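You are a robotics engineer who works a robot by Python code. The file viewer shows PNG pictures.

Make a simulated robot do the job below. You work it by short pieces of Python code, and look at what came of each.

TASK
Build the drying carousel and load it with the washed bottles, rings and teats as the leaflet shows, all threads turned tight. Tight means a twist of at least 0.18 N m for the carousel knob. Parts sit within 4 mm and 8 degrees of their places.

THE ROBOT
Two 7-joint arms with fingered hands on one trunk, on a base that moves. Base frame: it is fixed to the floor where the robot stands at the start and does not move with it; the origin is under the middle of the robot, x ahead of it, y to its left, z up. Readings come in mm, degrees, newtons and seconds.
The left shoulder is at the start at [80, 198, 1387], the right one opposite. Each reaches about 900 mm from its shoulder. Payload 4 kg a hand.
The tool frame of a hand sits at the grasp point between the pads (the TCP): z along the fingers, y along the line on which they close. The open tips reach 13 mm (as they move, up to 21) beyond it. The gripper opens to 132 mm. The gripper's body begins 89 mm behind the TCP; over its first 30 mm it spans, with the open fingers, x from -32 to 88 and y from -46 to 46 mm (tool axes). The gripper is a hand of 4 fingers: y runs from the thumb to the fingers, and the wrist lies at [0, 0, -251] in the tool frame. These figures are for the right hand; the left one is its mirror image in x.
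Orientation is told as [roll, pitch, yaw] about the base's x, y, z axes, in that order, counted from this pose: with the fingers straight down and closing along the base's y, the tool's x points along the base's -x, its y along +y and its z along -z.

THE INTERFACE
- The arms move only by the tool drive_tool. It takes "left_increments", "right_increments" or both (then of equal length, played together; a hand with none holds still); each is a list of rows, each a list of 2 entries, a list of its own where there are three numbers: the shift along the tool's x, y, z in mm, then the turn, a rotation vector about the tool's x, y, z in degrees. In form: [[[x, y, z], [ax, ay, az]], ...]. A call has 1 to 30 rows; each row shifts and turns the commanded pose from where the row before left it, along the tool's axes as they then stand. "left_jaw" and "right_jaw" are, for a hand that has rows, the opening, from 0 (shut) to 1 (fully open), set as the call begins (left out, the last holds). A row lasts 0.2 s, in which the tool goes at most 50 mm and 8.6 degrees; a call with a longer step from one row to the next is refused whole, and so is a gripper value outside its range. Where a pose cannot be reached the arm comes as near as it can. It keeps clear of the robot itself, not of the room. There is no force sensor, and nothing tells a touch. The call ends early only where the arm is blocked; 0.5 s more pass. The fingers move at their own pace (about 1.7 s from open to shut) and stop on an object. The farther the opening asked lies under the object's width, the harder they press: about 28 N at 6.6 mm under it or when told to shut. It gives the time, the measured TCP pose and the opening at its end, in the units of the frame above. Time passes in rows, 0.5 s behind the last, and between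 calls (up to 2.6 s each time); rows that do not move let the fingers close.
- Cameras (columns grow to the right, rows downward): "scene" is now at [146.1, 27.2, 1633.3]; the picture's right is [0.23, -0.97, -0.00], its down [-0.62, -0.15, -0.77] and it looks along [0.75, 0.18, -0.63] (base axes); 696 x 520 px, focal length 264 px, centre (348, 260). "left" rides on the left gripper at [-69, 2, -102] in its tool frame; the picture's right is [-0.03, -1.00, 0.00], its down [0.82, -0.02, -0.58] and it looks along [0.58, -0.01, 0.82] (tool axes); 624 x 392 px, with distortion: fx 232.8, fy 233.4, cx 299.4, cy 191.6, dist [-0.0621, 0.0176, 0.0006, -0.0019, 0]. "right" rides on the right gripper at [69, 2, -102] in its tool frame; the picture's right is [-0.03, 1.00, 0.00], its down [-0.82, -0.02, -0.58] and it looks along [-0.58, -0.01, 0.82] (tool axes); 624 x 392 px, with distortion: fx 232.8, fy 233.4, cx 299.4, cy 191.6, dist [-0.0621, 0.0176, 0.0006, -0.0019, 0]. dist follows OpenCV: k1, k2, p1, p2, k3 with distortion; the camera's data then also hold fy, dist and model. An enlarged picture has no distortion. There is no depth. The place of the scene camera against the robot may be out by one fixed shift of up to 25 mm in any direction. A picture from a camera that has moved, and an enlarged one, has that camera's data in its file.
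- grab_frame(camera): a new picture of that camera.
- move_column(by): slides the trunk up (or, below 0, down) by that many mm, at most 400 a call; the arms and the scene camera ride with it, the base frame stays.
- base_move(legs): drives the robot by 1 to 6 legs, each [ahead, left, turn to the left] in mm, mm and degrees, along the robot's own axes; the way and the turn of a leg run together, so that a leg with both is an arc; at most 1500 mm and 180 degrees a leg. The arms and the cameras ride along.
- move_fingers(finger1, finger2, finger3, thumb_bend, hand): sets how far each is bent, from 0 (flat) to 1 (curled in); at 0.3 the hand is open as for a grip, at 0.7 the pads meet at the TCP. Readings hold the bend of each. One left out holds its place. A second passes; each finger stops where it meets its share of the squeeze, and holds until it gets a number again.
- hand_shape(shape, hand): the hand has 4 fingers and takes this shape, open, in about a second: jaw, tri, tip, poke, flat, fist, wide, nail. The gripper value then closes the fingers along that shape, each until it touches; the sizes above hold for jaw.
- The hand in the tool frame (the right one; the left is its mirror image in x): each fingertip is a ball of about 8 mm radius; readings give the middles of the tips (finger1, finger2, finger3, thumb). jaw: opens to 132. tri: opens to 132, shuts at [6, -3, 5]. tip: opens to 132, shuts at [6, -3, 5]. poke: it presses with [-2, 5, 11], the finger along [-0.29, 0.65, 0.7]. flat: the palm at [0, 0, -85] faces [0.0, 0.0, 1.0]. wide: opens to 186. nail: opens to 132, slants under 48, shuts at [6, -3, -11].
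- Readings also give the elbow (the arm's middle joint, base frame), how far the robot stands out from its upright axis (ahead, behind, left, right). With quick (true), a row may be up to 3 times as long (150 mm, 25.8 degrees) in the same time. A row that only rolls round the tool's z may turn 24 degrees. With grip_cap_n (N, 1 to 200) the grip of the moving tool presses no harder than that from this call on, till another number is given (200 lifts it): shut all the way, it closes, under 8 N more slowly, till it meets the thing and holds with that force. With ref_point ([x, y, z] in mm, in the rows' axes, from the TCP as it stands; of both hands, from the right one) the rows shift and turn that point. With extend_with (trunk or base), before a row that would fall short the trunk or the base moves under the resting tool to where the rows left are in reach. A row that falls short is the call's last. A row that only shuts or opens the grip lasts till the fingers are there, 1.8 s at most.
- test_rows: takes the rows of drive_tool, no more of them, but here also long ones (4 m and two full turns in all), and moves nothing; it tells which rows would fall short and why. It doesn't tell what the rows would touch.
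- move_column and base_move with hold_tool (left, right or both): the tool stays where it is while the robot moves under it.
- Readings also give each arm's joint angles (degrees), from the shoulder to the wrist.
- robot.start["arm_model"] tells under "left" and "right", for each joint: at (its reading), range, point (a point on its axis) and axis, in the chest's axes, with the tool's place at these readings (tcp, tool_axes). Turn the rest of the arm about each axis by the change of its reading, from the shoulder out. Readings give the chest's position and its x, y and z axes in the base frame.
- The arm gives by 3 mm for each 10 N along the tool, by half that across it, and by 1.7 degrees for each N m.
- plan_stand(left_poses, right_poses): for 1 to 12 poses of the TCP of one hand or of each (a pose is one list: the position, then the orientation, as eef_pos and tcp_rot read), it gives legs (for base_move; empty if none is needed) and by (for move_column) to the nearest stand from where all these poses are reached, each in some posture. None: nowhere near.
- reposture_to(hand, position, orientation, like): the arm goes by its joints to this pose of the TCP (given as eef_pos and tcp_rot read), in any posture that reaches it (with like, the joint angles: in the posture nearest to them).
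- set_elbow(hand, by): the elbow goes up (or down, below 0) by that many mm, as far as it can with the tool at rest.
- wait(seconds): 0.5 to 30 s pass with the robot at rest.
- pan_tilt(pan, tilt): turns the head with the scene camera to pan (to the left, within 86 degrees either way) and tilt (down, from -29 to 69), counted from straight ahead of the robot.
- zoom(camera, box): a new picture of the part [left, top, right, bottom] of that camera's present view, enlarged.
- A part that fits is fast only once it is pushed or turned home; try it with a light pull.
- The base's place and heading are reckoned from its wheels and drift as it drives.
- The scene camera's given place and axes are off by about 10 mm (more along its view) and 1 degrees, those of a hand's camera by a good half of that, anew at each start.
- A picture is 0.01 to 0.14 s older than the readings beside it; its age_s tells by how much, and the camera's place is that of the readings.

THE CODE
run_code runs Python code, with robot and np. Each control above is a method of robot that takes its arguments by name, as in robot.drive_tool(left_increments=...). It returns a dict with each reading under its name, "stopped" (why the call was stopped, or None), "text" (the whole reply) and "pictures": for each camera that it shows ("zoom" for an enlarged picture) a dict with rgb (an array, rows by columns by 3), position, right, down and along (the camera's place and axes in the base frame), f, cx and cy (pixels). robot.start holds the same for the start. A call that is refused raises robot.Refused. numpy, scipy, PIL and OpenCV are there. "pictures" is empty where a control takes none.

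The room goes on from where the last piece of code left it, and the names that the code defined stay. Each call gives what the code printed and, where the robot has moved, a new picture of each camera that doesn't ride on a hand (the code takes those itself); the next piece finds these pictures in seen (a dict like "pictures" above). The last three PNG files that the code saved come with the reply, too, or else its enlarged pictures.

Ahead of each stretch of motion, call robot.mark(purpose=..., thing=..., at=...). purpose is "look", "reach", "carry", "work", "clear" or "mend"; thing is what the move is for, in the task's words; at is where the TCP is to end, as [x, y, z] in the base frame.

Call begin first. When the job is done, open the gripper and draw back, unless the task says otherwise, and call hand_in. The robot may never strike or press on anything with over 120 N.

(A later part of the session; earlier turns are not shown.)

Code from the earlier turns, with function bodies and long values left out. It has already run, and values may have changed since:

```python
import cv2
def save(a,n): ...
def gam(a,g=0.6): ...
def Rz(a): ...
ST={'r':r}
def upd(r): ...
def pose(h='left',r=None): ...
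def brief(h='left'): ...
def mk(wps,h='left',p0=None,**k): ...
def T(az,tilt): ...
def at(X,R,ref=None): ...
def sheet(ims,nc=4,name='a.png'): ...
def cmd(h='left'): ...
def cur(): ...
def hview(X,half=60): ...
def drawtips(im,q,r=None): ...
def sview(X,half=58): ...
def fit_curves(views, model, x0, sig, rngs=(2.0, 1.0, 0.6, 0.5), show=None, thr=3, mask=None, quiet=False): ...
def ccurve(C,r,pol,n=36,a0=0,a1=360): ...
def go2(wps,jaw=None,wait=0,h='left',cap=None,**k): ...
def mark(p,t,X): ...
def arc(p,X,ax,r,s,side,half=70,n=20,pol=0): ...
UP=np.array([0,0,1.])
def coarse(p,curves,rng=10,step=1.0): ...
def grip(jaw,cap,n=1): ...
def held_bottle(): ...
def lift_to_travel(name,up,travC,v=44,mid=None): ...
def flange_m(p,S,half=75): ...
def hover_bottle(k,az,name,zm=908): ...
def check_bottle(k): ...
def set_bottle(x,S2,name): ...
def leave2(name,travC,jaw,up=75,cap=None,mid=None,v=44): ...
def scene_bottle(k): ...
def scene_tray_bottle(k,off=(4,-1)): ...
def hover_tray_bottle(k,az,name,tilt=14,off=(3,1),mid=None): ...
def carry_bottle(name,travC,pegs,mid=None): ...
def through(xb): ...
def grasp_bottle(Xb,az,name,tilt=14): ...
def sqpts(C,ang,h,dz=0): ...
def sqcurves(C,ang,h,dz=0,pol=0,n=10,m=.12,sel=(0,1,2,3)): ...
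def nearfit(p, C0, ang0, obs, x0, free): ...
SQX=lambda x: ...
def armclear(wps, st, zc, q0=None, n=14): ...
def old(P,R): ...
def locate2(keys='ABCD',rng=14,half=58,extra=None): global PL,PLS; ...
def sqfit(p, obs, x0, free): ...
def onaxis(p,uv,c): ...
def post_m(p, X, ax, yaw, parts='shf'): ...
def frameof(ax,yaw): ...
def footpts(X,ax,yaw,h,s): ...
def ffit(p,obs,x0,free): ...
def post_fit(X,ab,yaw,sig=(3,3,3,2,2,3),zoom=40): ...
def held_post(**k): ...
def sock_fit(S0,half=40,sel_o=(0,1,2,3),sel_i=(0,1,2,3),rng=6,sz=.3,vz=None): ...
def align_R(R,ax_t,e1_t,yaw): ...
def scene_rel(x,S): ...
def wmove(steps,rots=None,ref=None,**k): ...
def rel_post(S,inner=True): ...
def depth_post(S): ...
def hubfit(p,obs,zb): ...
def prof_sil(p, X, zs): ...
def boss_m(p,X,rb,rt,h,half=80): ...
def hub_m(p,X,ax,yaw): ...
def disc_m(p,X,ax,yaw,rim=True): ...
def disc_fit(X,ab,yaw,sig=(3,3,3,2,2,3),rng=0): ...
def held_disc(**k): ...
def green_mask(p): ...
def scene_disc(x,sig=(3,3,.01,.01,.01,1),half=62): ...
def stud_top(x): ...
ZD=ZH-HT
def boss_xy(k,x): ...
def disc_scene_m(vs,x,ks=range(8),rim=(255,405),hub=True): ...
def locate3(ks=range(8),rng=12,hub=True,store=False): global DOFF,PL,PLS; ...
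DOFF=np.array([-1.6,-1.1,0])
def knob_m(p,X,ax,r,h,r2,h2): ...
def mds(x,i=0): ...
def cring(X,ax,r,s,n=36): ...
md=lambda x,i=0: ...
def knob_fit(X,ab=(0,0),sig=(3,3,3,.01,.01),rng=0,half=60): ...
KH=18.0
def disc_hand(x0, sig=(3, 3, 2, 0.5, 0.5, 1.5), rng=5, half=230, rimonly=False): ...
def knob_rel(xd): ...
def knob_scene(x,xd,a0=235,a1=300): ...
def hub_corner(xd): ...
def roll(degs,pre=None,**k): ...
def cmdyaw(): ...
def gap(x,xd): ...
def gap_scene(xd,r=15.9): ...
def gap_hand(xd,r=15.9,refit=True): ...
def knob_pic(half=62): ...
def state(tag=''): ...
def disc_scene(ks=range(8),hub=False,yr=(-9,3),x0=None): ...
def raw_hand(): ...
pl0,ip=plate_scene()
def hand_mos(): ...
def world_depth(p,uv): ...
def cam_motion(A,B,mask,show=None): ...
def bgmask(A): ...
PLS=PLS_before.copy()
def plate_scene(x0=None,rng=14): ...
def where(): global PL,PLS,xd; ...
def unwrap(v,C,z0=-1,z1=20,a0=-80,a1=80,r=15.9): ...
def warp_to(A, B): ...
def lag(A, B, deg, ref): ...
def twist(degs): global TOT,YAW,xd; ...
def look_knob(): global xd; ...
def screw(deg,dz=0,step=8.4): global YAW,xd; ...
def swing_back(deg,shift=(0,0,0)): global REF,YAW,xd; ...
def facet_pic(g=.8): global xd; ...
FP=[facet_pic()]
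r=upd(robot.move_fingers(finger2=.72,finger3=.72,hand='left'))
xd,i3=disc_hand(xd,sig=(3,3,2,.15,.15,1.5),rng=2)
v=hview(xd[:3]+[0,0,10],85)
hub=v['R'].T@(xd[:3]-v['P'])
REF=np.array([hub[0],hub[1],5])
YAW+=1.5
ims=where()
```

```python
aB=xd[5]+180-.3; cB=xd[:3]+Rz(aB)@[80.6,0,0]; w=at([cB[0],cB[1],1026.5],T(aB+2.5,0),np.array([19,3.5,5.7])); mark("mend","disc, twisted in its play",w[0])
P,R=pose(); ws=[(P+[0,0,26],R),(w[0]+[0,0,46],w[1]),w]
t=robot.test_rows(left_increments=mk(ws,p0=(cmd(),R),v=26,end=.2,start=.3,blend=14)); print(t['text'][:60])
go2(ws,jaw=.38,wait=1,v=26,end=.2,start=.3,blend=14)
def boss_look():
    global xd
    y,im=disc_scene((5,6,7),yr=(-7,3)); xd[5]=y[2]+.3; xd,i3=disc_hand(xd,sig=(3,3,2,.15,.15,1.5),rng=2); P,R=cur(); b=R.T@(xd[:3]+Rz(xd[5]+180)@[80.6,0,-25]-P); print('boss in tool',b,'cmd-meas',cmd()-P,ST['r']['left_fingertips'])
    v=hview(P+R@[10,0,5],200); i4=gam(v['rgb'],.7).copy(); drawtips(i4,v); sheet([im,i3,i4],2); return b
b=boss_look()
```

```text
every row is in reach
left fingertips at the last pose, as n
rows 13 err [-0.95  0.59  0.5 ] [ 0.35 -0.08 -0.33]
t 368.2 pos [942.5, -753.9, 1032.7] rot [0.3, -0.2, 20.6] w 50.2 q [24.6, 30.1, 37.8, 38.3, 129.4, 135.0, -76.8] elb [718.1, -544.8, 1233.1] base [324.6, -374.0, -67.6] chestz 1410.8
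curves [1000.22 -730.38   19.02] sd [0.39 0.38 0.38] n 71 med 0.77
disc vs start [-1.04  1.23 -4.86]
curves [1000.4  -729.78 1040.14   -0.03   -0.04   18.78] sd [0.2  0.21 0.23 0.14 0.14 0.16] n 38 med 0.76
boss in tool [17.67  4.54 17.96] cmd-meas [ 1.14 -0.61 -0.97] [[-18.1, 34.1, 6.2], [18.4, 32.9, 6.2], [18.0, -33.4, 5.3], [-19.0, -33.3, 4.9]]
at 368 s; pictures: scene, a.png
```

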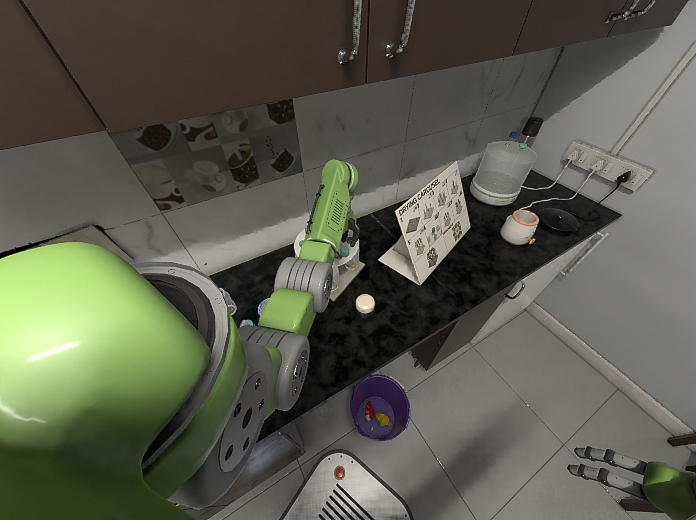

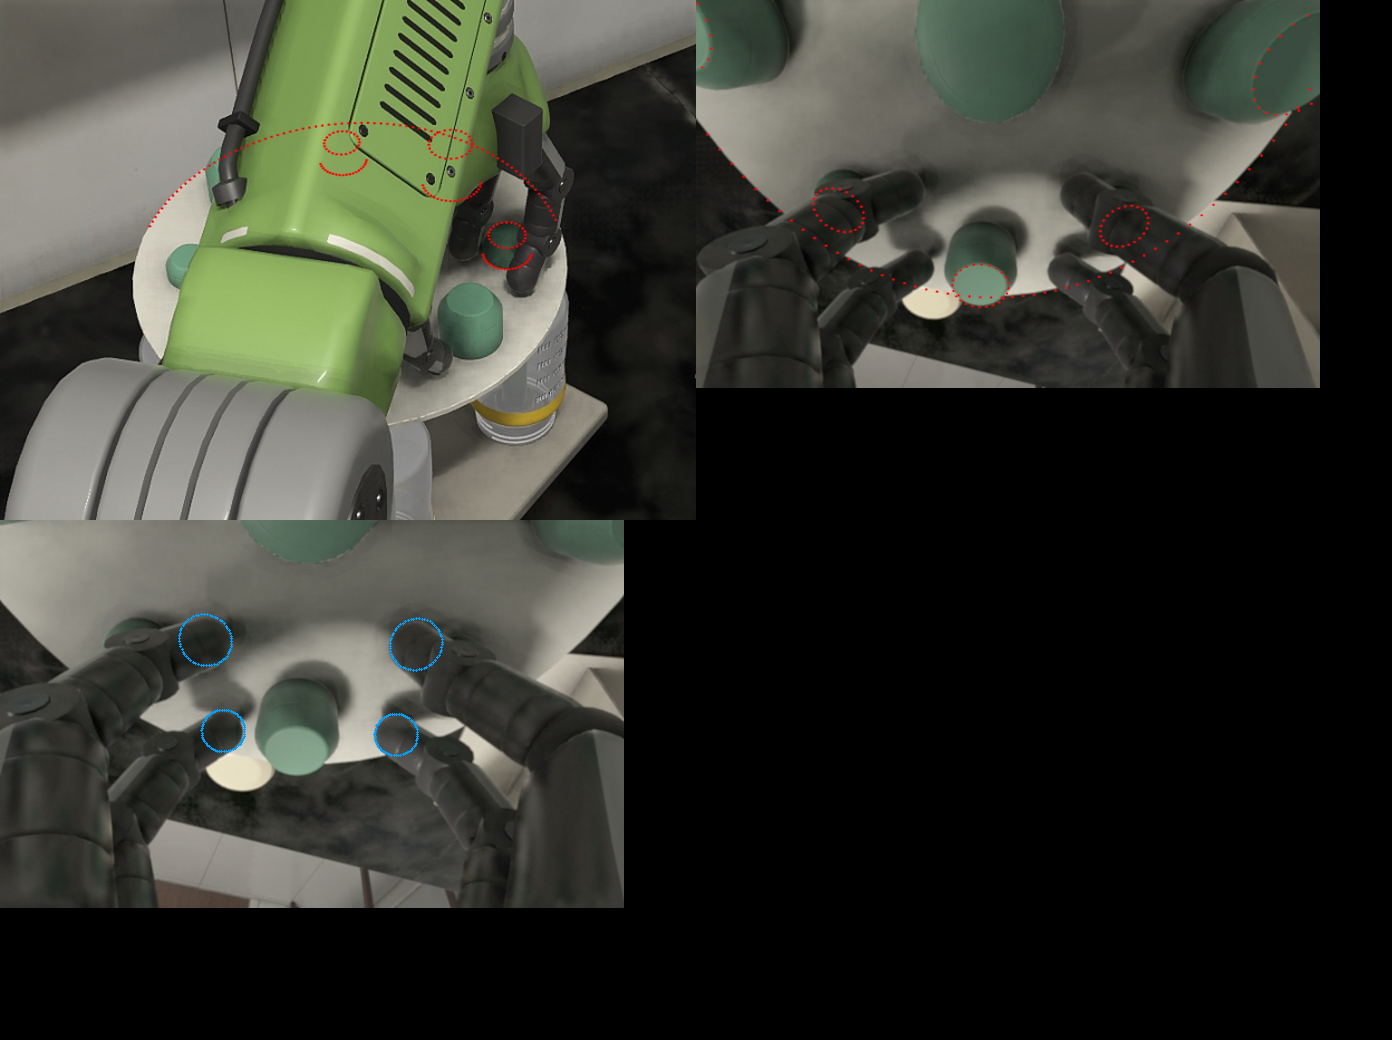

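```python
def boss_angle():
    vs=sview(xd[:3]+Rz(xd[5]+180)@[80.6,0,-15],20); sh=[]
    c0=np.r_[PLS[:2]+DOFF[:2]+[-.75,.3],0]
    md=lambda x,i=0:(lambda C:[ccurve(C+[0,0,25.8],11.45,0,24),arc(vs,C,UP,15.8,0,-1,80,20)])(c0+Rz(x[0]+180)@[80.6+x[1],0,ZD])
    a=max((coarse(vs,md([a,0]),0,1)[1],a) for a in np.arange(16,28,.25))[1]; x=fit_curves([vs],md,[a,0],[3,2],rngs=(1,.6,.4),thr=1,show=sh,quiet=True)
    print('disc twist',round(x[0]-PLS[3]-DOFF[2],2),'dr',round(x[1],1)); return x[0],sh[0]
def knob_top():
    v=hview(xd[:3]+[0,0,15],75); return v
a0,im=boss_angle(); KT=[knob_top()]; Ma=hand_mos()
r=upd(robot.drive_tool(left_increments=[[[0,-4,0],[0,0,0]],[[0,-4,0],[0,0,0]],[[0,-3.3,0],[0,0,0]]])); brief()
a1,im=boss_angle(); KT.append(knob_top()); print(cmd()-cur()[0],r['left_fingertips']); p,_=plate_scene(); print(p-pl0)
sheet([im]+[gam(k['rgb'],.6) for k in KT],3)
```

```text
disc twist -5.65 dr -0.2
t 369.3 pos [947.8, -762.5, 1032.9] rot [0.3, -0.1, 20.8] w 49.4 q [24.1, 33.8, 34.4, 36.8, 130.9, 132.9, -74.7] elb [726.0, -557.2, 1242.5] base [324.5, -373.9, -67.5] chestz 1410.9
disc twist -4.85 dr -0.2
[ 0.   -2.19 -1.85] [[-18.1, 34.1, 6.2], [18.2, 34.1, 4.6], [17.2, -32.6, 5.0], [-18.9, -30.0, 4.7]]
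curves [1003.2  -734.82   22.95] sd [0.19 0.35 0.14] n 51 med 0.06
[10.69 -1.96  0.1 ]
at 369 s; pictures: scene
```

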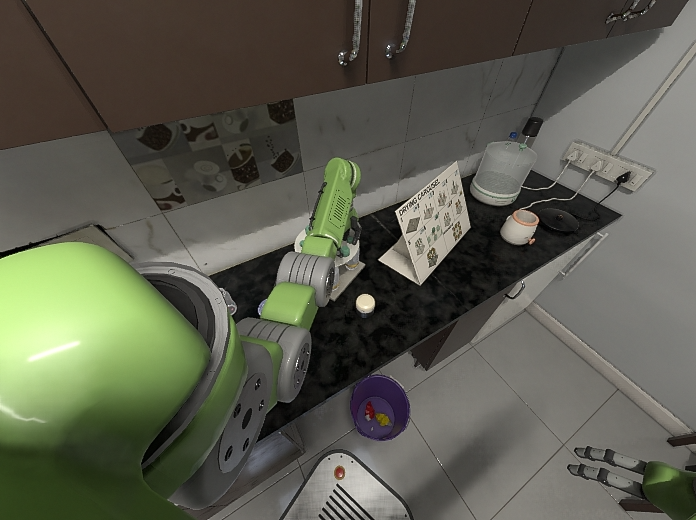

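```python
P,R=cur(); v=hview(P+R@[10,0,5],200); i4=gam(v['rgb'],.6).copy(); drawtips(i4,v); p,ip=plate_scene(); vs=sview(xd[:3]+[-40,-50,-15],26)
sheet([i4,gam(vs['rgb'],.7),ip,im],2,'c.png'); sheet([gam(k['rgb'],.6) for k in KT],2,'d.png'); Mb=hand_mos()
```

```text
curves [1003.19 -734.8    22.95] sd [0.19 0.36 0.14] n 51 med 0.04
at 369 s; pictures: c.png, d.png
```

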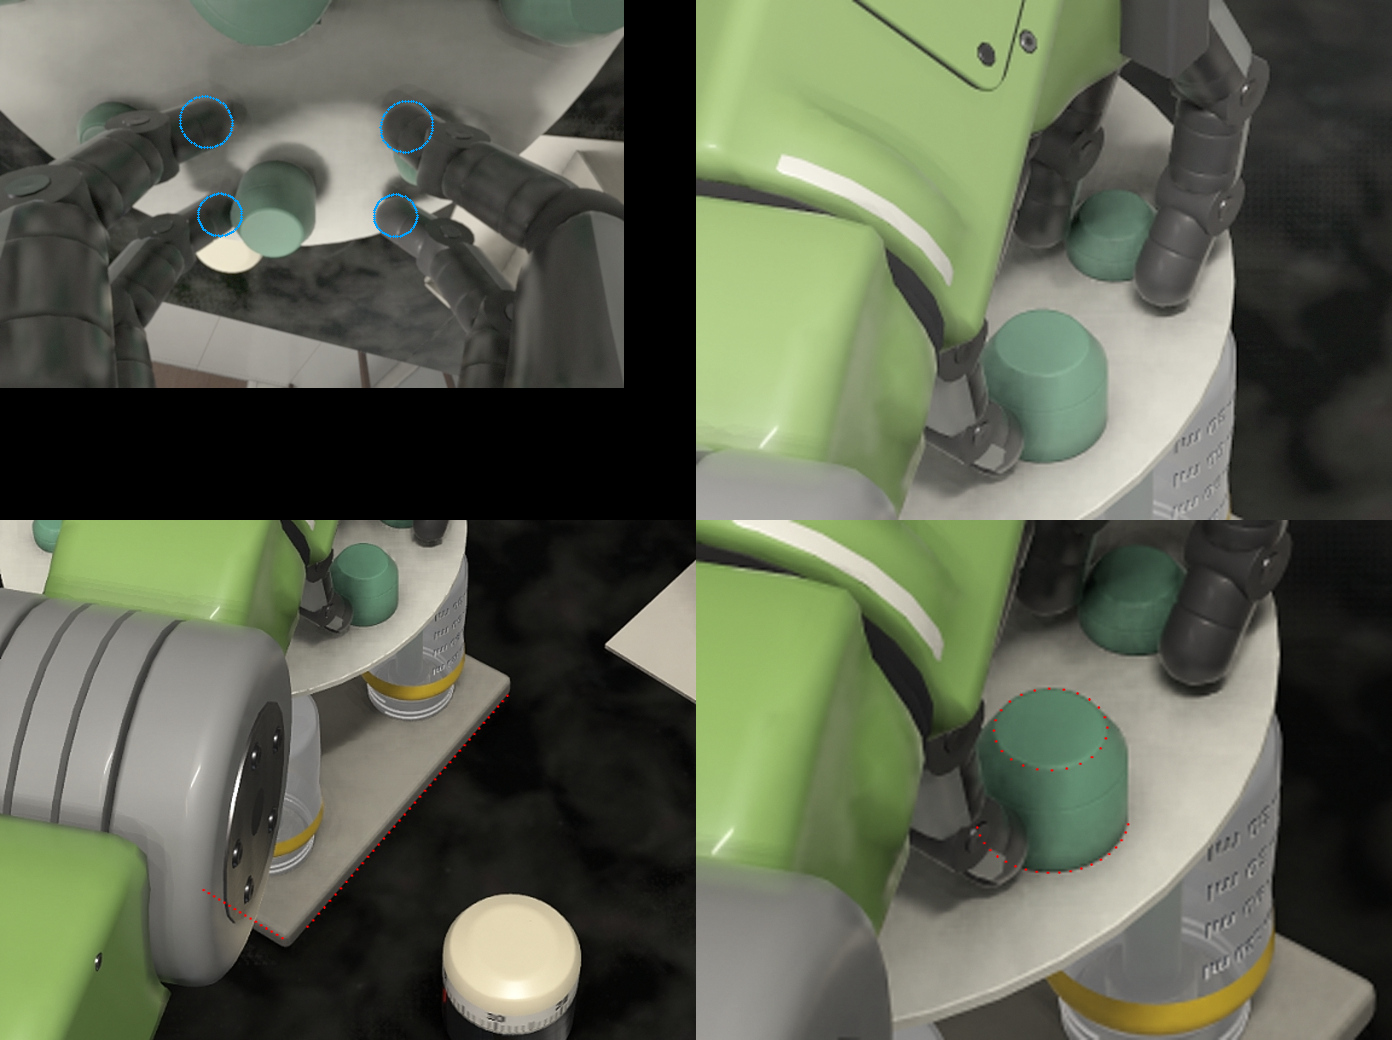

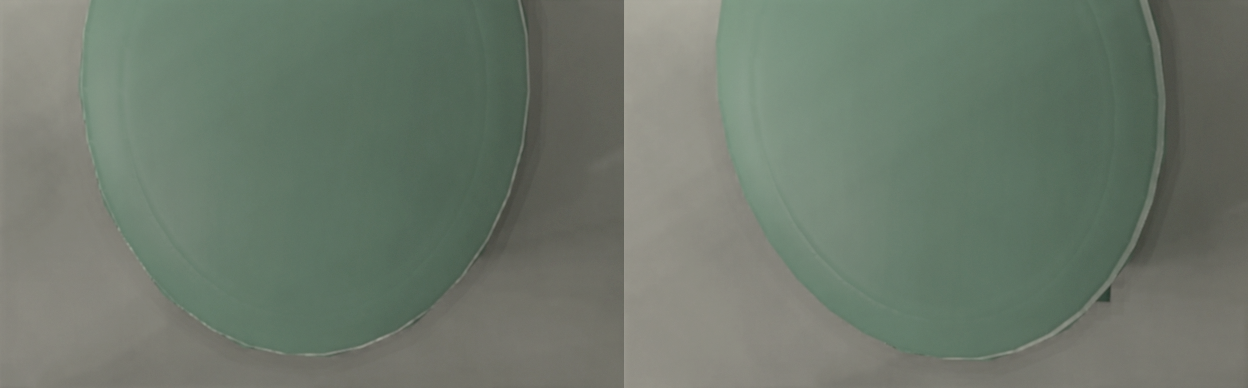

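```python
xd=np.array([1000.7,-731.3,1038.2,0,0,18.6]); w=at([*xd[:2],xd[2]],T(-159,0),np.array([19,0,18.8])); mark("mend","disc, twisted in its play",w[0])
P,R=pose(); c0=cmd(); p1=c0+R@[0,7,0]; ws=[(p1,R),(p1+[0,0,48],R),(w[0]+[0,0,24],w[1]),w]
t=robot.test_rows(left_increments=mk(ws,p0=(c0,R),v=26,end=.2,start=.25,blend=10)); print(t['text'][:60])
go2(ws,v=26,end=.2,start=.25,blend=10); YAW=ST['r']['left_tcp_rot'][2]
look_knob(); P,R=cur(); hub=R.T@(xd[:3]-P); print(hub,cmd()-P); FP=[facet_pic()]; save(FP[0],'b.png')
```

```text
every row is in reach
left fingertips at the last pose, as n
rows 9 err [ 0.76 -0.21 -0.7 ] [ 0.02  0.22 -0.  ]
t 371.5 pos [1019.2, -724.7, 1056.3] rot [0.1, 0.2, 21.0] w 49.5 q [31.9, 45.5, 26.9, 30.4, 133.8, 129.1, -79.7] elb [770.3, -542.8, 1275.7] base [324.5, -374.0, -67.6] chestz 1411.2
curves [1000.61 -730.9    18.8 ] sd [0.12 0.11 0.1 ] n 220 med 0.46
disc vs start [-0.64  0.72 -5.09]
curves [1001.95 -731.14   22.92] sd [0.16 0.26 0.14] n 59 med 0.1
plate [9.44 1.73 0.07]
curves [ 999.61 -730.85 1038.9    -0.02   -0.07   19.21] sd [0.15 0.17 0.27 0.14 0.13 0.12] n 103 med 0.5
gap, body height [ 0.63 15.1 ] hub in tool [19.92  0.94 18.6 ] disc yaw 19.214767887589666
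[20.42  1.27 18.03] [-0.29  0.32  0.08]
curves [1000.09 -731.2  1039.7     0.      0.  ] sd [0.1  0.12 0.01 0.01 0.01] n 87 med 0.94
knob base in tool [20.09  0.77 17.8 ] [ 0. -0. -1.]
at 372 s; pictures: scene, a.png, b.png
```

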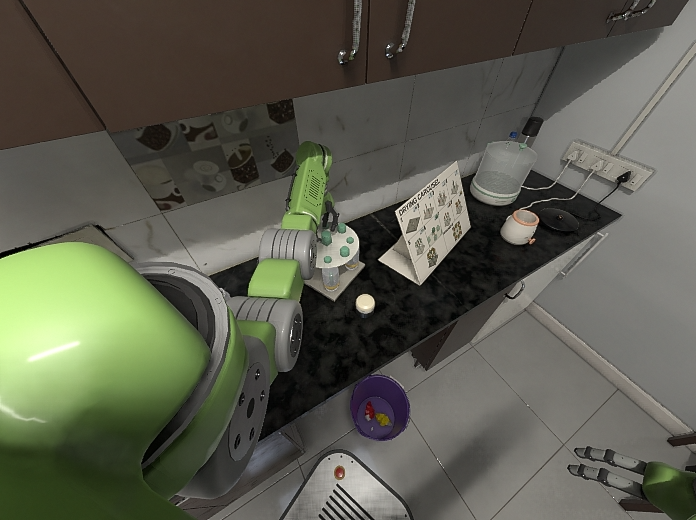

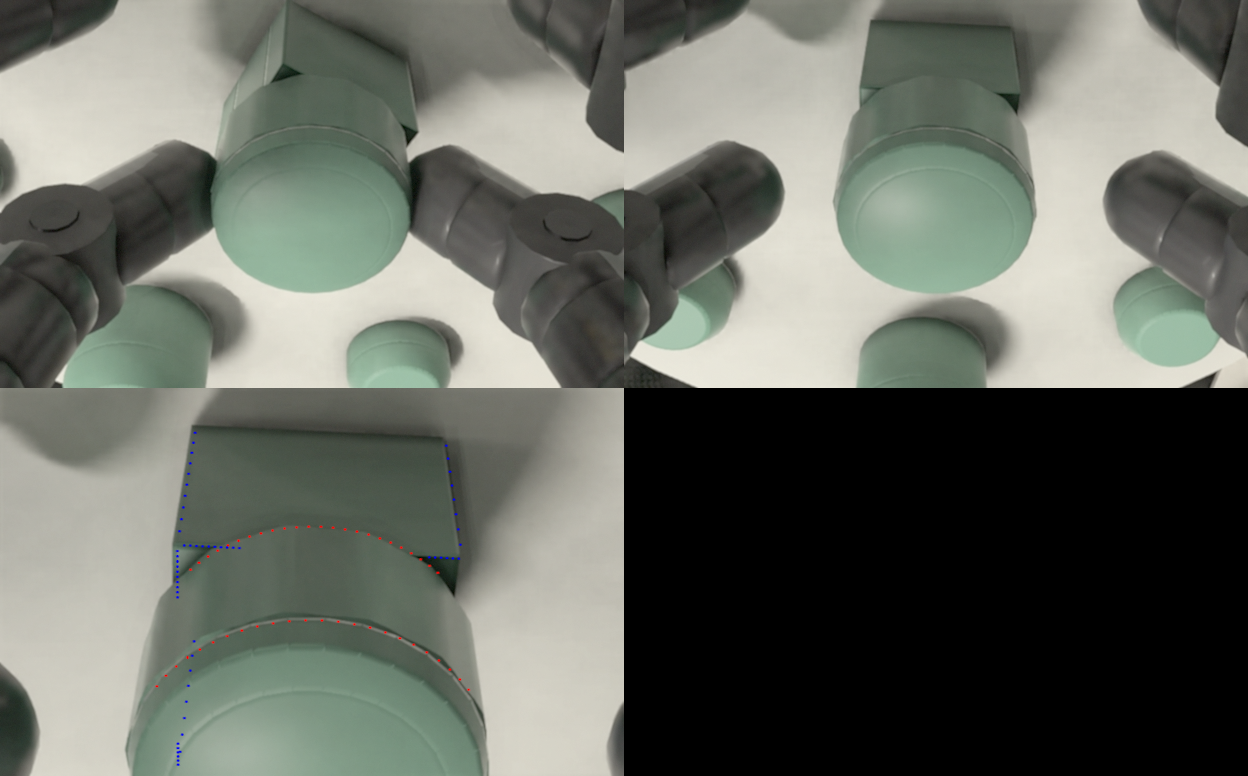

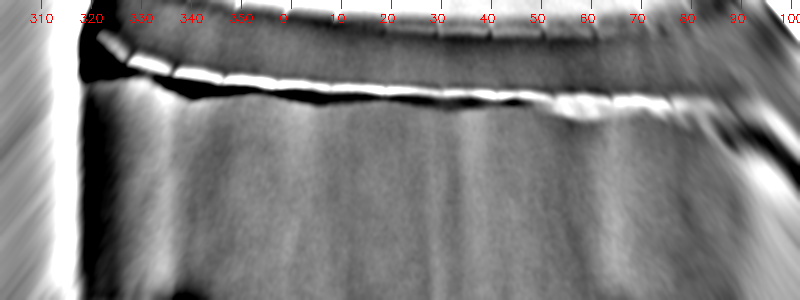

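```python
r=upd(robot.drive_tool(left_increments=[[[.6,.7,0],[0,0,0]]])); r=upd(robot.move_fingers(finger2=.72,finger3=.72,hand='left')); print(r['left_fingertips']); brief()
xd,i3=disc_hand(xd,sig=(3,3,2,.15,.15,1.5),rng=2); v=hview(xd[:3]+[0,0,10],85); hub=v['R'].T@(xd[:3]-v['P']); print('hub',hub)
REF=np.array([hub[0],hub[1],5]); Ma=hand_mos(); KP=[v]; TOT=0; FP=[facet_pic()]
def disc_scene(ks=range(8),hub=False,yr=(-7,7),x0=None,_f=disc_scene): return _f(ks,hub,yr,x0)
Mb=twist([-4,-4,-4])
```

```text
[[-17.8, 33.2, 5.1], [18.6, 21.0, 7.0], [18.4, -21.0, 7.2], [-17.8, -33.3, 6.0]]
t 373.1 pos [1019.0, -723.0, 1056.7] rot [0.0, 0.2, 21.0] w 51.9 q [31.8, 45.0, 27.5, 30.7, 133.5, 129.4, -79.9] elb [771.1, -542.2, 1276.9] base [324.6, -374.0, -67.5] chestz 1411.2
curves [1001.05 -730.69 1038.71   -0.05   -0.14   19.3 ] sd [0.19 0.21 0.36 0.14 0.13 0.14] n 68 med 0.57
hub [19.16  0.27 19.22]
curves [1001.69 -730.94 1039.51    0.      0.  ] sd [0.09 0.1  0.01 0.01 0.01] n 95 med 0.8
knob base in tool [18.65 -0.19 18.42] [ 0.  0. -1.]
 yaw [0.0, 0.5, 32.9] want 33.0 tips [[-17.8, 33.2, 5.1], [18.6, 21.0, 7.0], [18.4, -21.0, 7.2], [-17.8, -33.3, 6.0]] cmd-meas [ 1.1   1.3  -0.66]
hand moved (tool axes) [ 1.59 -1.34 -0.97 -0.1   0.31  0.12] sd [0.14 0.6  0.14 0.06 0.03 0.02] inliers 29 of 63
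curves [1000.56 -730.91   19.18] sd [0.12 0.11 0.1 ] n 217 med 0.43
disc vs start [-0.7   0.7  -4.71]
curves [1001.52 -731.14   22.94] sd [0.16 0.26 0.14] n 59 med 0.09
plate [9.01 1.72 0.09]
curves [1000.41 -731.07 1039.     -0.11   -0.19   19.6 ] sd [0.19 0.14 0.26 0.13 0.12 0.11] n 104 med 0.52
curves [1000.33 -730.21 1039.8     0.     -0.  ] sd [0.09 0.1  0.01 0.01 0.01] n 91 med 0.88
knob base in tool [16.69  0.89 18.51] [ 0.01 -0.   -1.  ]
at 374 s; pictures: scene, a.png, b.png
```

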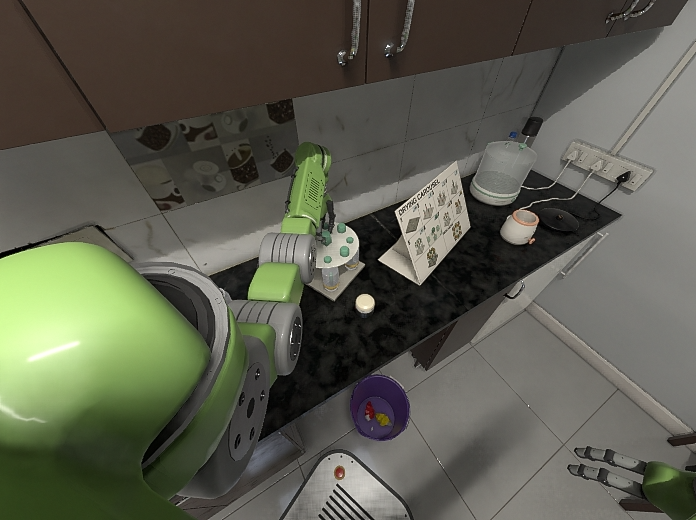

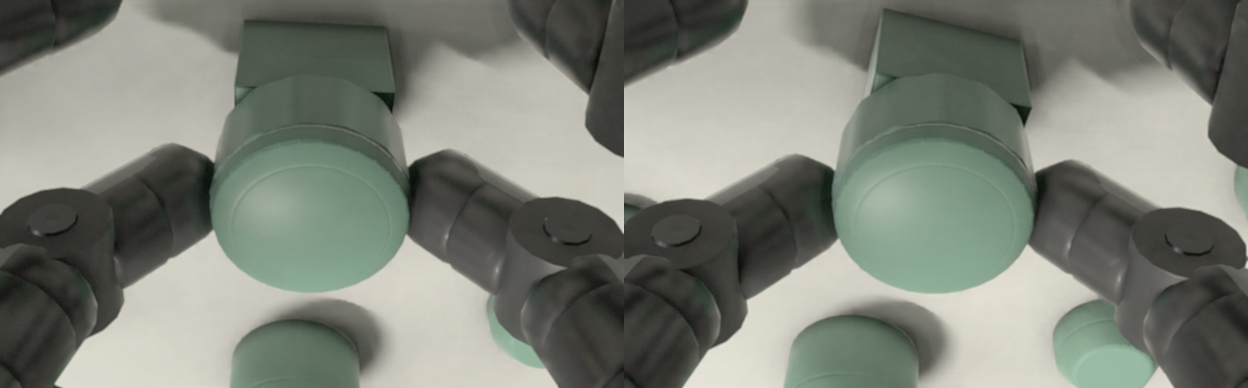

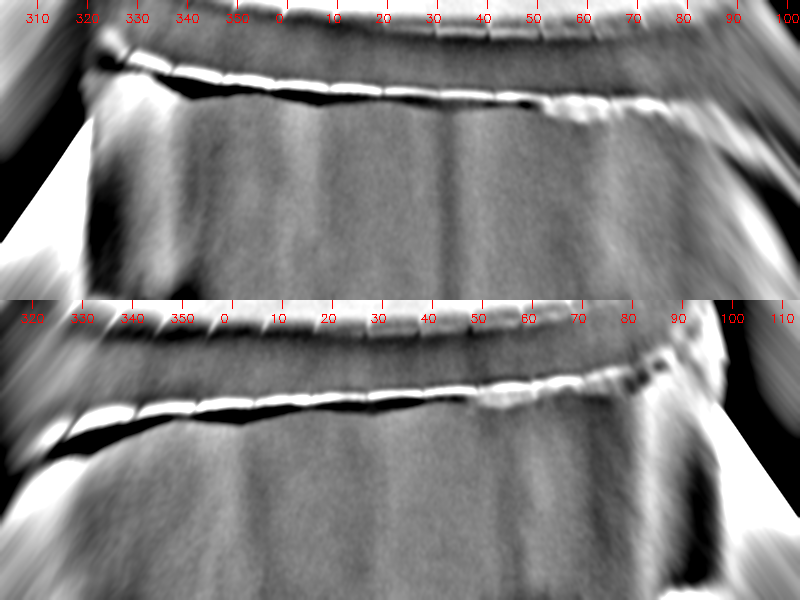

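```python
def knob_phase(v,C0,show=None):
    # centre from the bright rim on top of the body and the cap's outline, then the 14-gon's phase from the body's edges
    C0=np.array(C0,float)
    md=lambda x,i=0:[arc(v,np.r_[x[:2],x[2]],UP,15.55,KH,1,115,50),arc(v,np.r_[x[:2],x[2]],UP,15.55,KH,-1,60,30)]
    d,sc=coarse(v,md(C0),2,.2); x=fit_curves([v],md,C0+d,[2,2,2],rngs=(.6,.4,.3),thr=.6,quiet=True)
    im=unwrap(v,x,z0=-3,z1=21)
    if show is not None: show.append(im)
    return x
sh=[]
for k in KP: print(knob_phase(k,xd[:3]+[0,0,.8],sh))
print(knob_phase(hview(xd[:3]+[0,0,8],56),xd[:3]+[0,0,.8],sh))
sheet(sh,1); sheet([cv2.resize(gam(k['rgb'],.6)[50:230,190:430],None,fx=3,fy=3,interpolation=cv2.INTER_CUBIC) for k in KP],2,'b.png')
```

```text
[1001.12 -729.83 1039.28]
[1003.37 -729.18 1040.85]
[1003.45 -729.04 1041.  ]
at 374 s; pictures: a.png, b.png
```

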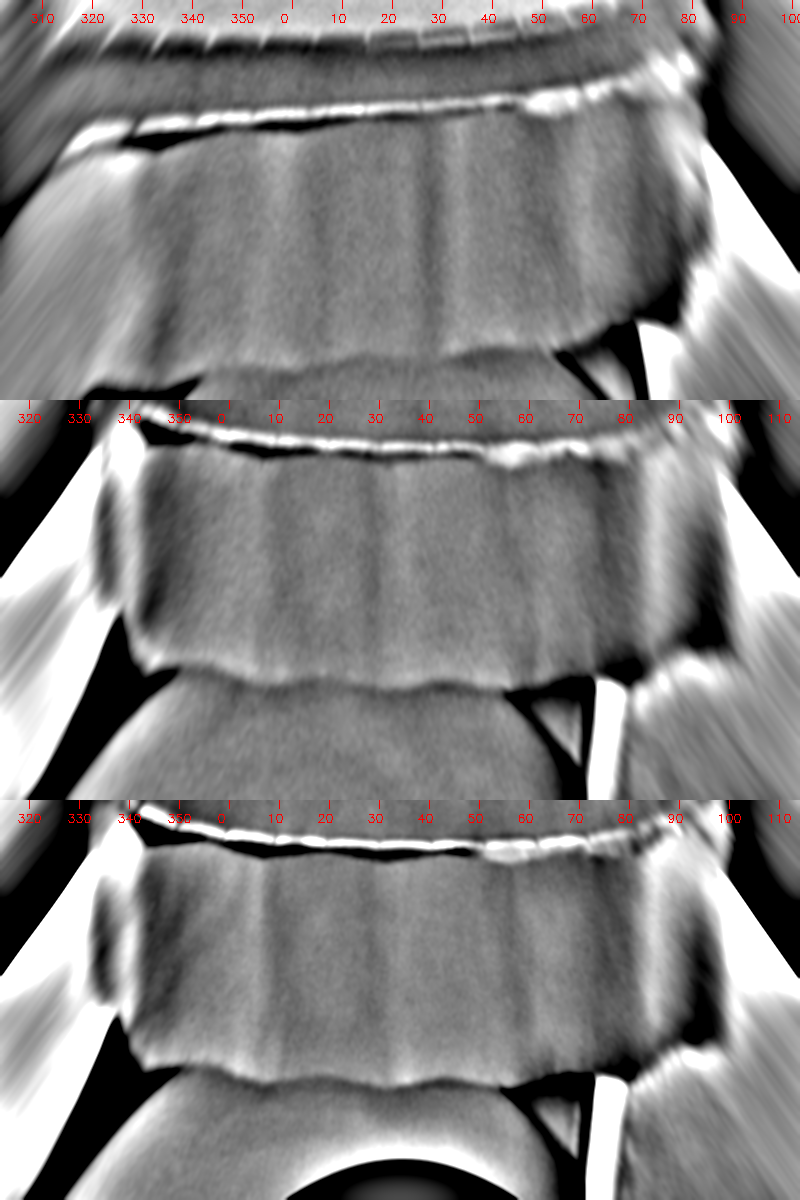

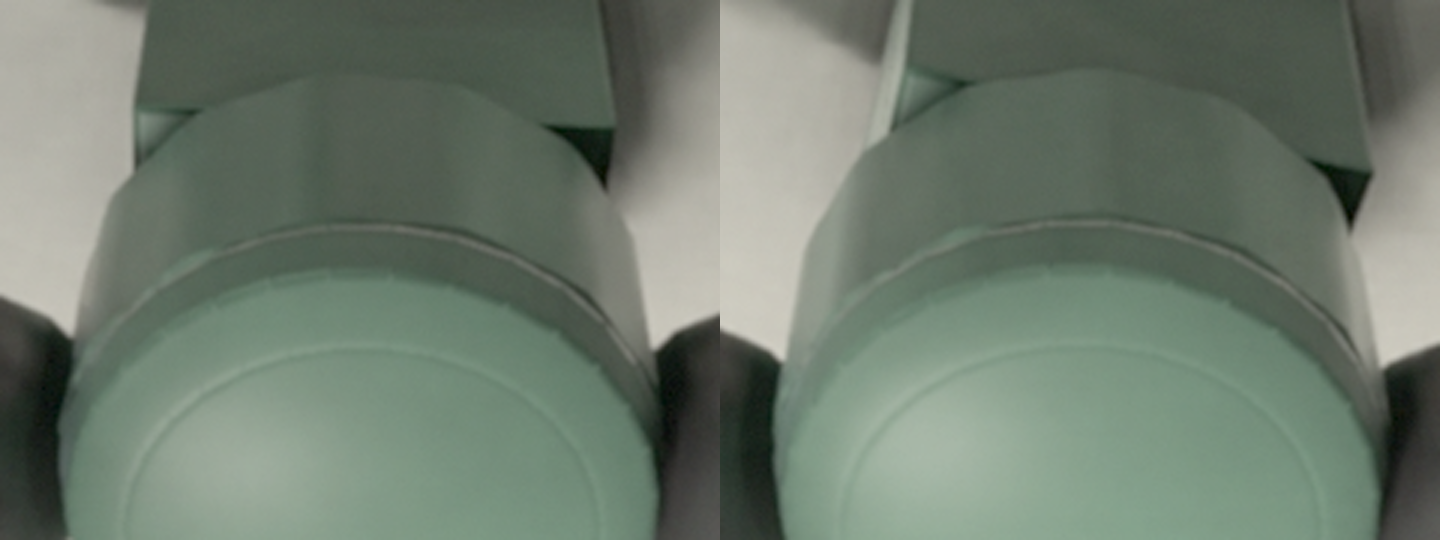

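```python
def crop(k): return cv2.resize(gam(k['rgb'],.6)[50:230,190:430],None,fx=3,fy=3,interpolation=cv2.INTER_CUBIC)
def twist(degs,sh=(0,0,0)):
    global TOT,YAW,xd
    rows=[[[0,0,0],[0,0,float(d)]] for d in degs]; rows[0][0]=[float(v) for v in sh]
    r=upd(robot.drive_tool(left_increments=rows,ref_point=[float(v) for v in REF])); TOT+=sum(degs); YAW-=sum(degs); state()
    y,im=disc_scene((3,4,5,6)); p,_=plate_scene(rng=12); print('plate',p-pl0); xd[5]=y[2]+.3; xd,i3=disc_hand(xd,sig=(3,3,2,.15,.15,1.5),rng=2)
    v=hview(xd[:3]+[0,0,10],85); print('hub',v['R'].T@(xd[:3]-v['P'])); KP.append(v); sheet([gam(k['rgb'],.6) for k in KP[-2:]],2); sheet([crop(k) for k in KP[-2:]],2,'b.png')
REF=np.array([18.6,.3,5]); twist([-5,-7,-7,-7,-6.0],sh=(-1,0,0))
```

```text
yaw [-0.2, 0.4, 65.0] want 65.0 tips [[-17.8, 33.2, 5.1], [18.3, 20.0, 6.9], [18.4, -21.0, 7.2], [-17.8, -33.3, 6.0]] cmd-meas [ 1.03  4.19 -0.56]
curves [1000.8  -730.73   19.45] sd [0.12 0.11 0.1 ] n 220 med 0.46
disc vs start [-0.46  0.88 -4.43]
curves [1001.65 -731.06   22.94] sd [0.16 0.26 0.14] n 59 med 0.12
plate [9.14 1.8  0.09]
curves [1001.33 -732.33 1039.09   -0.13   -0.29   19.9 ] sd [0.18 0.14 0.27 0.14 0.12 0.12] n 89 med 0.53
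hub [16.18 -0.45 19.22]
at 375 s; pictures: scene, a.png, b.png
```

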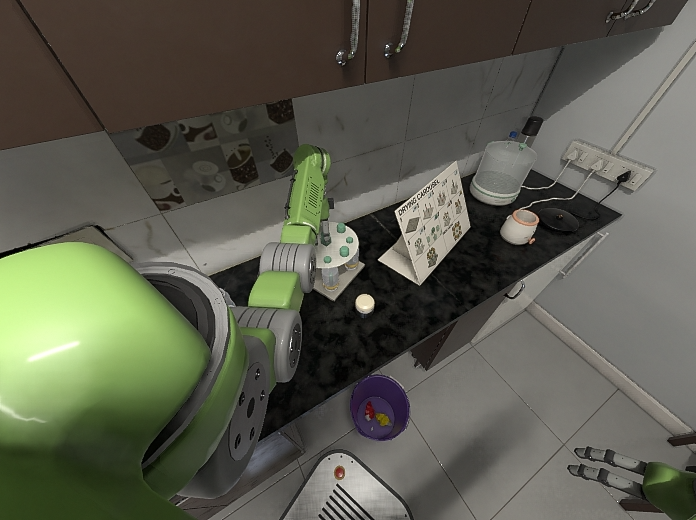

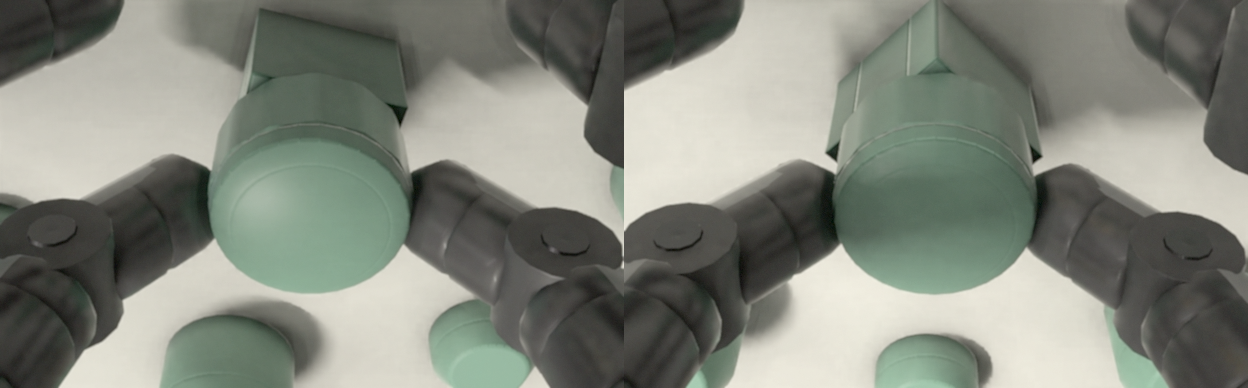

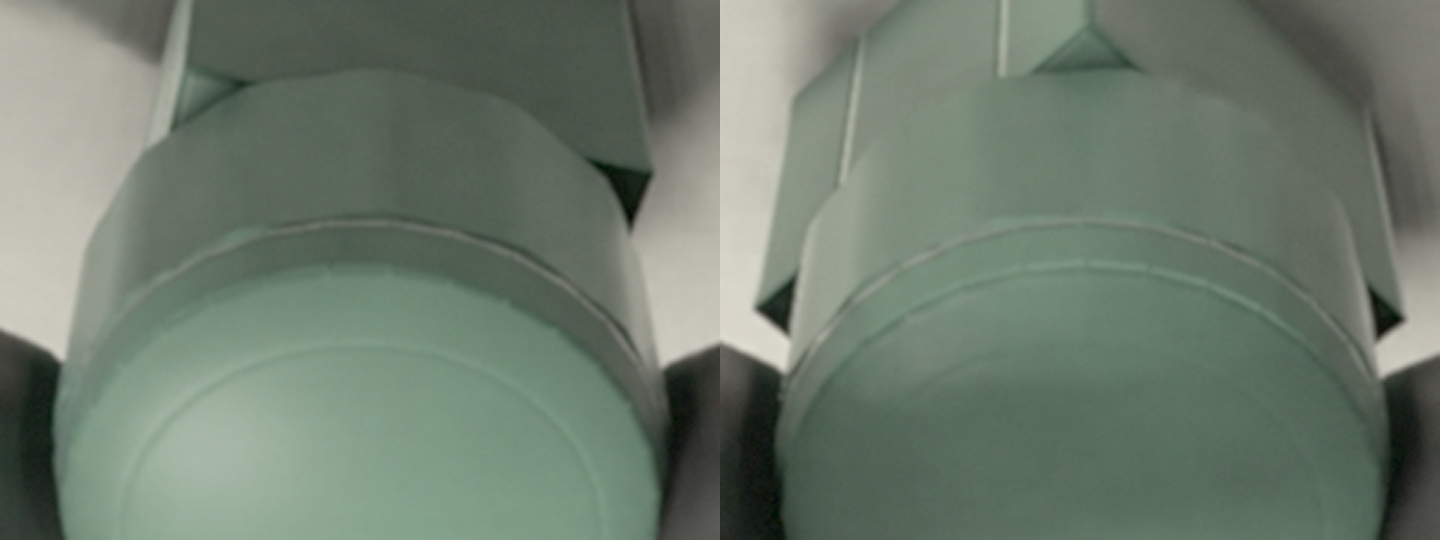

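```python
REF=np.array([16.6,-.3,5]); twist([-6,-8,-8,-8,-8.],sh=(3.6,0,0))
```

```text
yaw [0.0, 0.4, 103.0] want 103.0 tips [[-18.1, 33.7, 5.0], [18.3, 20.0, 6.9], [17.4, -20.7, 8.3], [-17.8, -33.3, 6.0]] cmd-meas [-1.4   0.66 -0.08]
curves [1000.55 -730.96   19.29] sd [0.13 0.13 0.11] n 209 med 0.48
disc vs start [-0.71  0.65 -4.59]
curves [1001.57 -731.13   22.93] sd [0.16 0.26 0.14] n 59 med 0.12
plate [9.06 1.73 0.08]
curves [1001.13 -731.61 1037.04   -0.12   -0.33   19.92] sd [0.16 0.15 0.23 0.12 0.12 0.12] n 95 med 0.52
hub [15.99 -0.33 19.26]
at 377 s; pictures: scene, a.png, b.png
```

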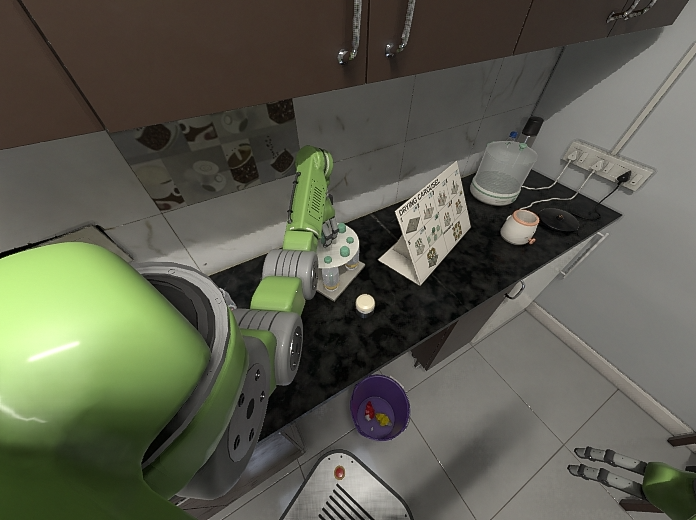

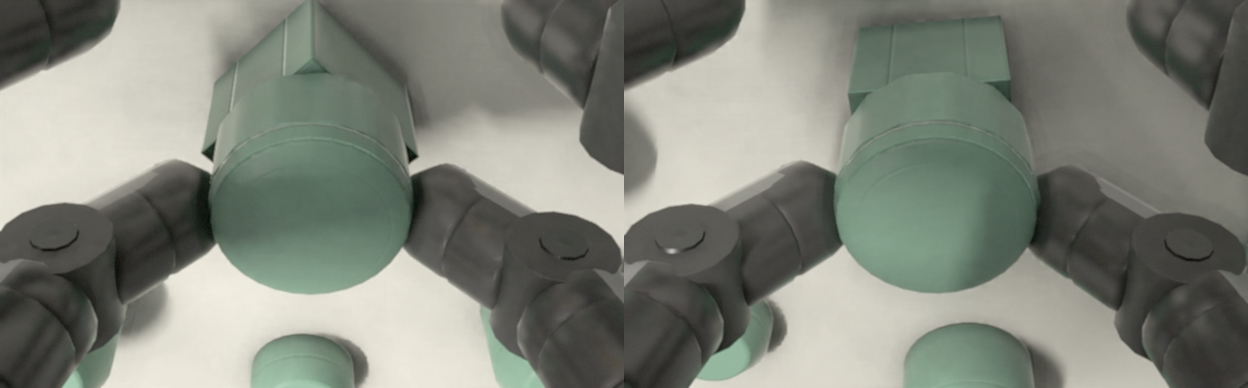

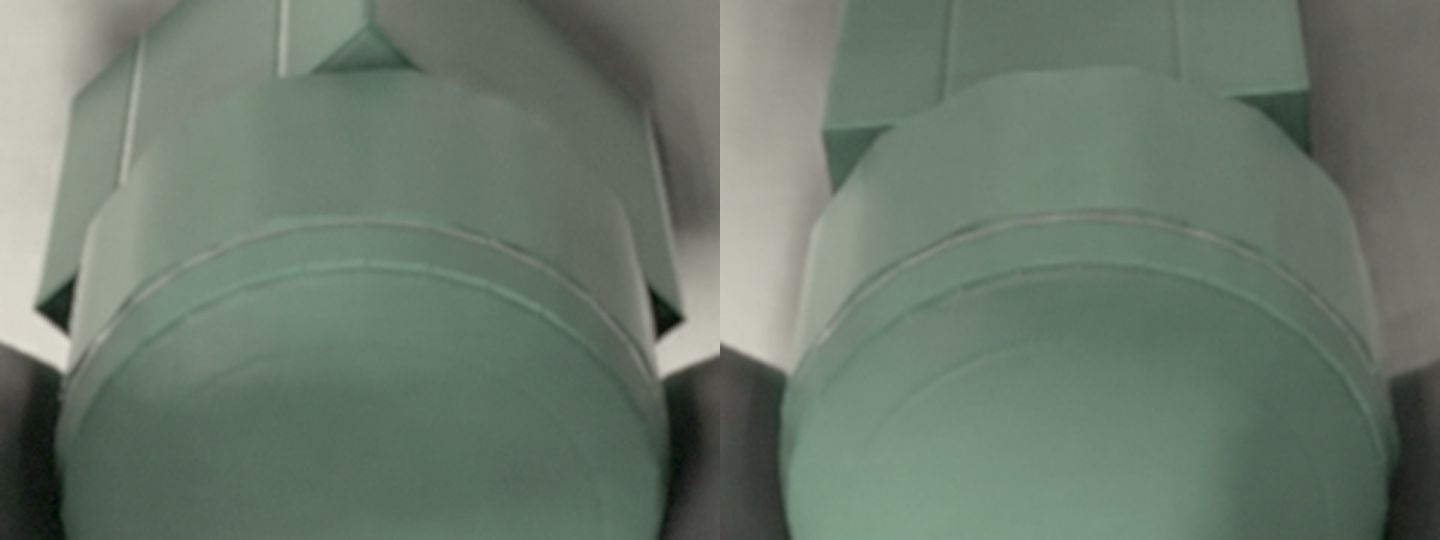

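```python
P,R=cur(); w=at(xd[:3],T(xd[5]-90-.3,0),np.array([19,0,-4.5])); print(w[0]-P); mark("mend","disc, twisted in its play",w[0])
go2([(w[0]+[0,0,20],w[1]),w],jaw=.36,wait=1,v=10,end=.3,start=.4,blend=4,cap=25)
xd,i3=disc_hand(xd,sig=(3,3,2,.15,.15,1.5),rng=2); v=hview(xd[:3]+[0,0,0],110); hub=v['R'].T@(xd[:3]-v['P']); print('hub',hub,cmd()-cur()[0]); im=gam(v['rgb'],.6).copy(); drawtips(im,v); sheet([im,i3],2)
```

```text
[ -3.58   1.97 -24.34]
rows 9 err [ 0.65 -1.18  0.76] [ 0.25  0.19 -0.12]
t 379.7 pos [995.4, -714.9, 1033.3] rot [0.1, -0.3, 109.5] w 46.5 q [31.1, 39.6, 19.9, 48.3, 127.4, 138.2, 3.3] elb [754.0, -536.1, 1226.7] base [324.6, -374.0, -67.6] chestz 1410.7
curves [1001.89 -732.39 1039.06   -0.11   -0.36   19.92] sd [0.18 0.14 0.16 0.11 0.1  0.11] n 94 med 0.51
hub [19.18 -1.56 -5.23] [-0.22  1.03 -0.49]
at 380 s; pictures: scene, a.png
```

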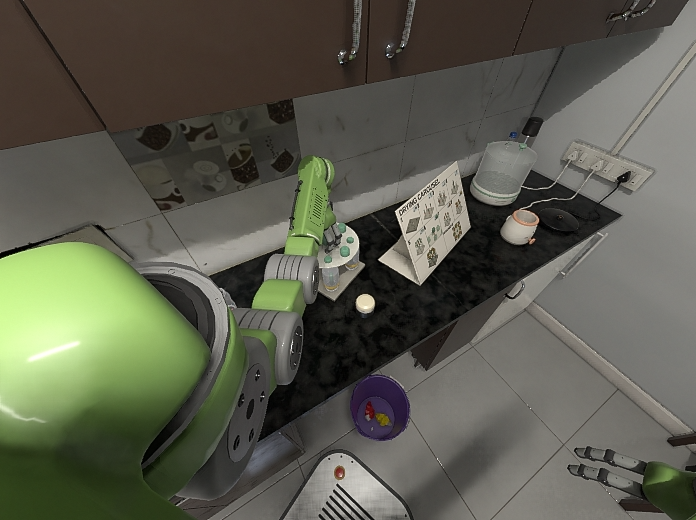

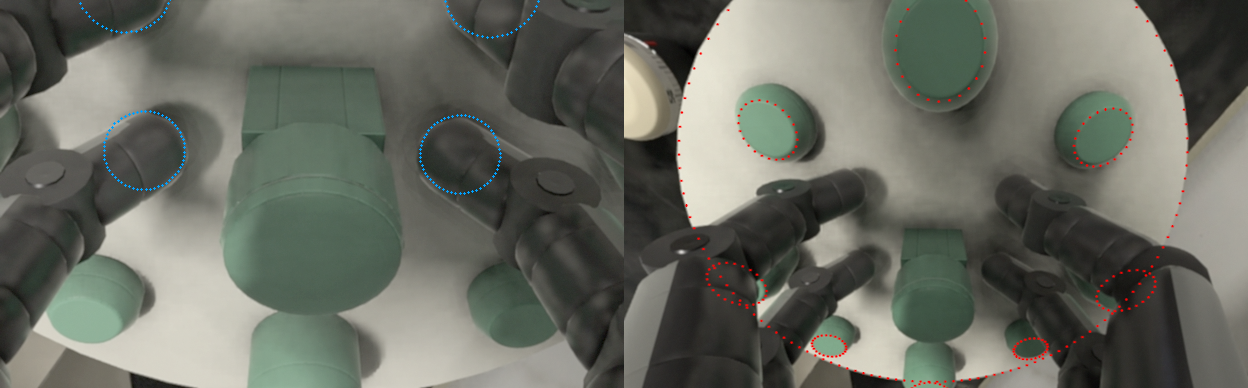

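```python
r=upd(robot.move_fingers(finger2=.72,finger3=.72,hand='left')); print(r['left_fingertips']); y,im=disc_scene((3,4,5,6)); need=0.9-(y[2]-PLS[3]-DOFF[2]); print('need',need)
REF=np.array([19.2,-1.2,5]); YAW=ST['r']['left_tcp_rot'][2]
r=upd(robot.drive_tool(left_increments=[[[0,0,0],[0,0,-round(need/2,2)]]]*2,ref_point=[float(v) for v in REF])); YAW+=need; state()
y,im=disc_scene((3,4,5,6)); p,_=plate_scene(rng=12); print('plate',p-pl0); xd[5]=y[2]+.3; xd,i3=disc_hand(xd,sig=(3,3,2,.15,.15,1.5),rng=2); sheet([im,i3],2)
```

```text
[[-17.4, 31.7, 6.1], [17.2, 18.1, 6.3], [18.4, -19.6, 6.7], [-18.1, -31.9, 6.1]]
curves [1000.36 -731.09   19.32] sd [0.13 0.12 0.1 ] n 206 med 0.47
disc vs start [-0.89  0.53 -4.57]
need 5.467823727268991
 yaw [0.2, -0.3, 114.9] want 115.0 tips [[-17.4, 31.7, 6.1], [17.5, 16.9, 6.9], [18.4, -19.6, 6.7], [-18.1, -31.9, 6.1]] cmd-meas [-0.8   1.   -0.79]
curves [1000.25 -731.37   23.44] sd [0.13 0.12 0.11] n 198 med 0.45
disc vs start [-1.01  0.24 -0.44]
curves [1001.73 -731.15   22.94] sd [0.16 0.26 0.14] n 59 med 0.09
plate [9.22 1.72 0.09]
curves [1002.91 -732.43 1038.96   -0.04   -0.37   23.79] sd [0.19 0.15 0.2  0.12 0.11 0.13] n 82 med 0.65
at 381 s; pictures: scene, a.png
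```

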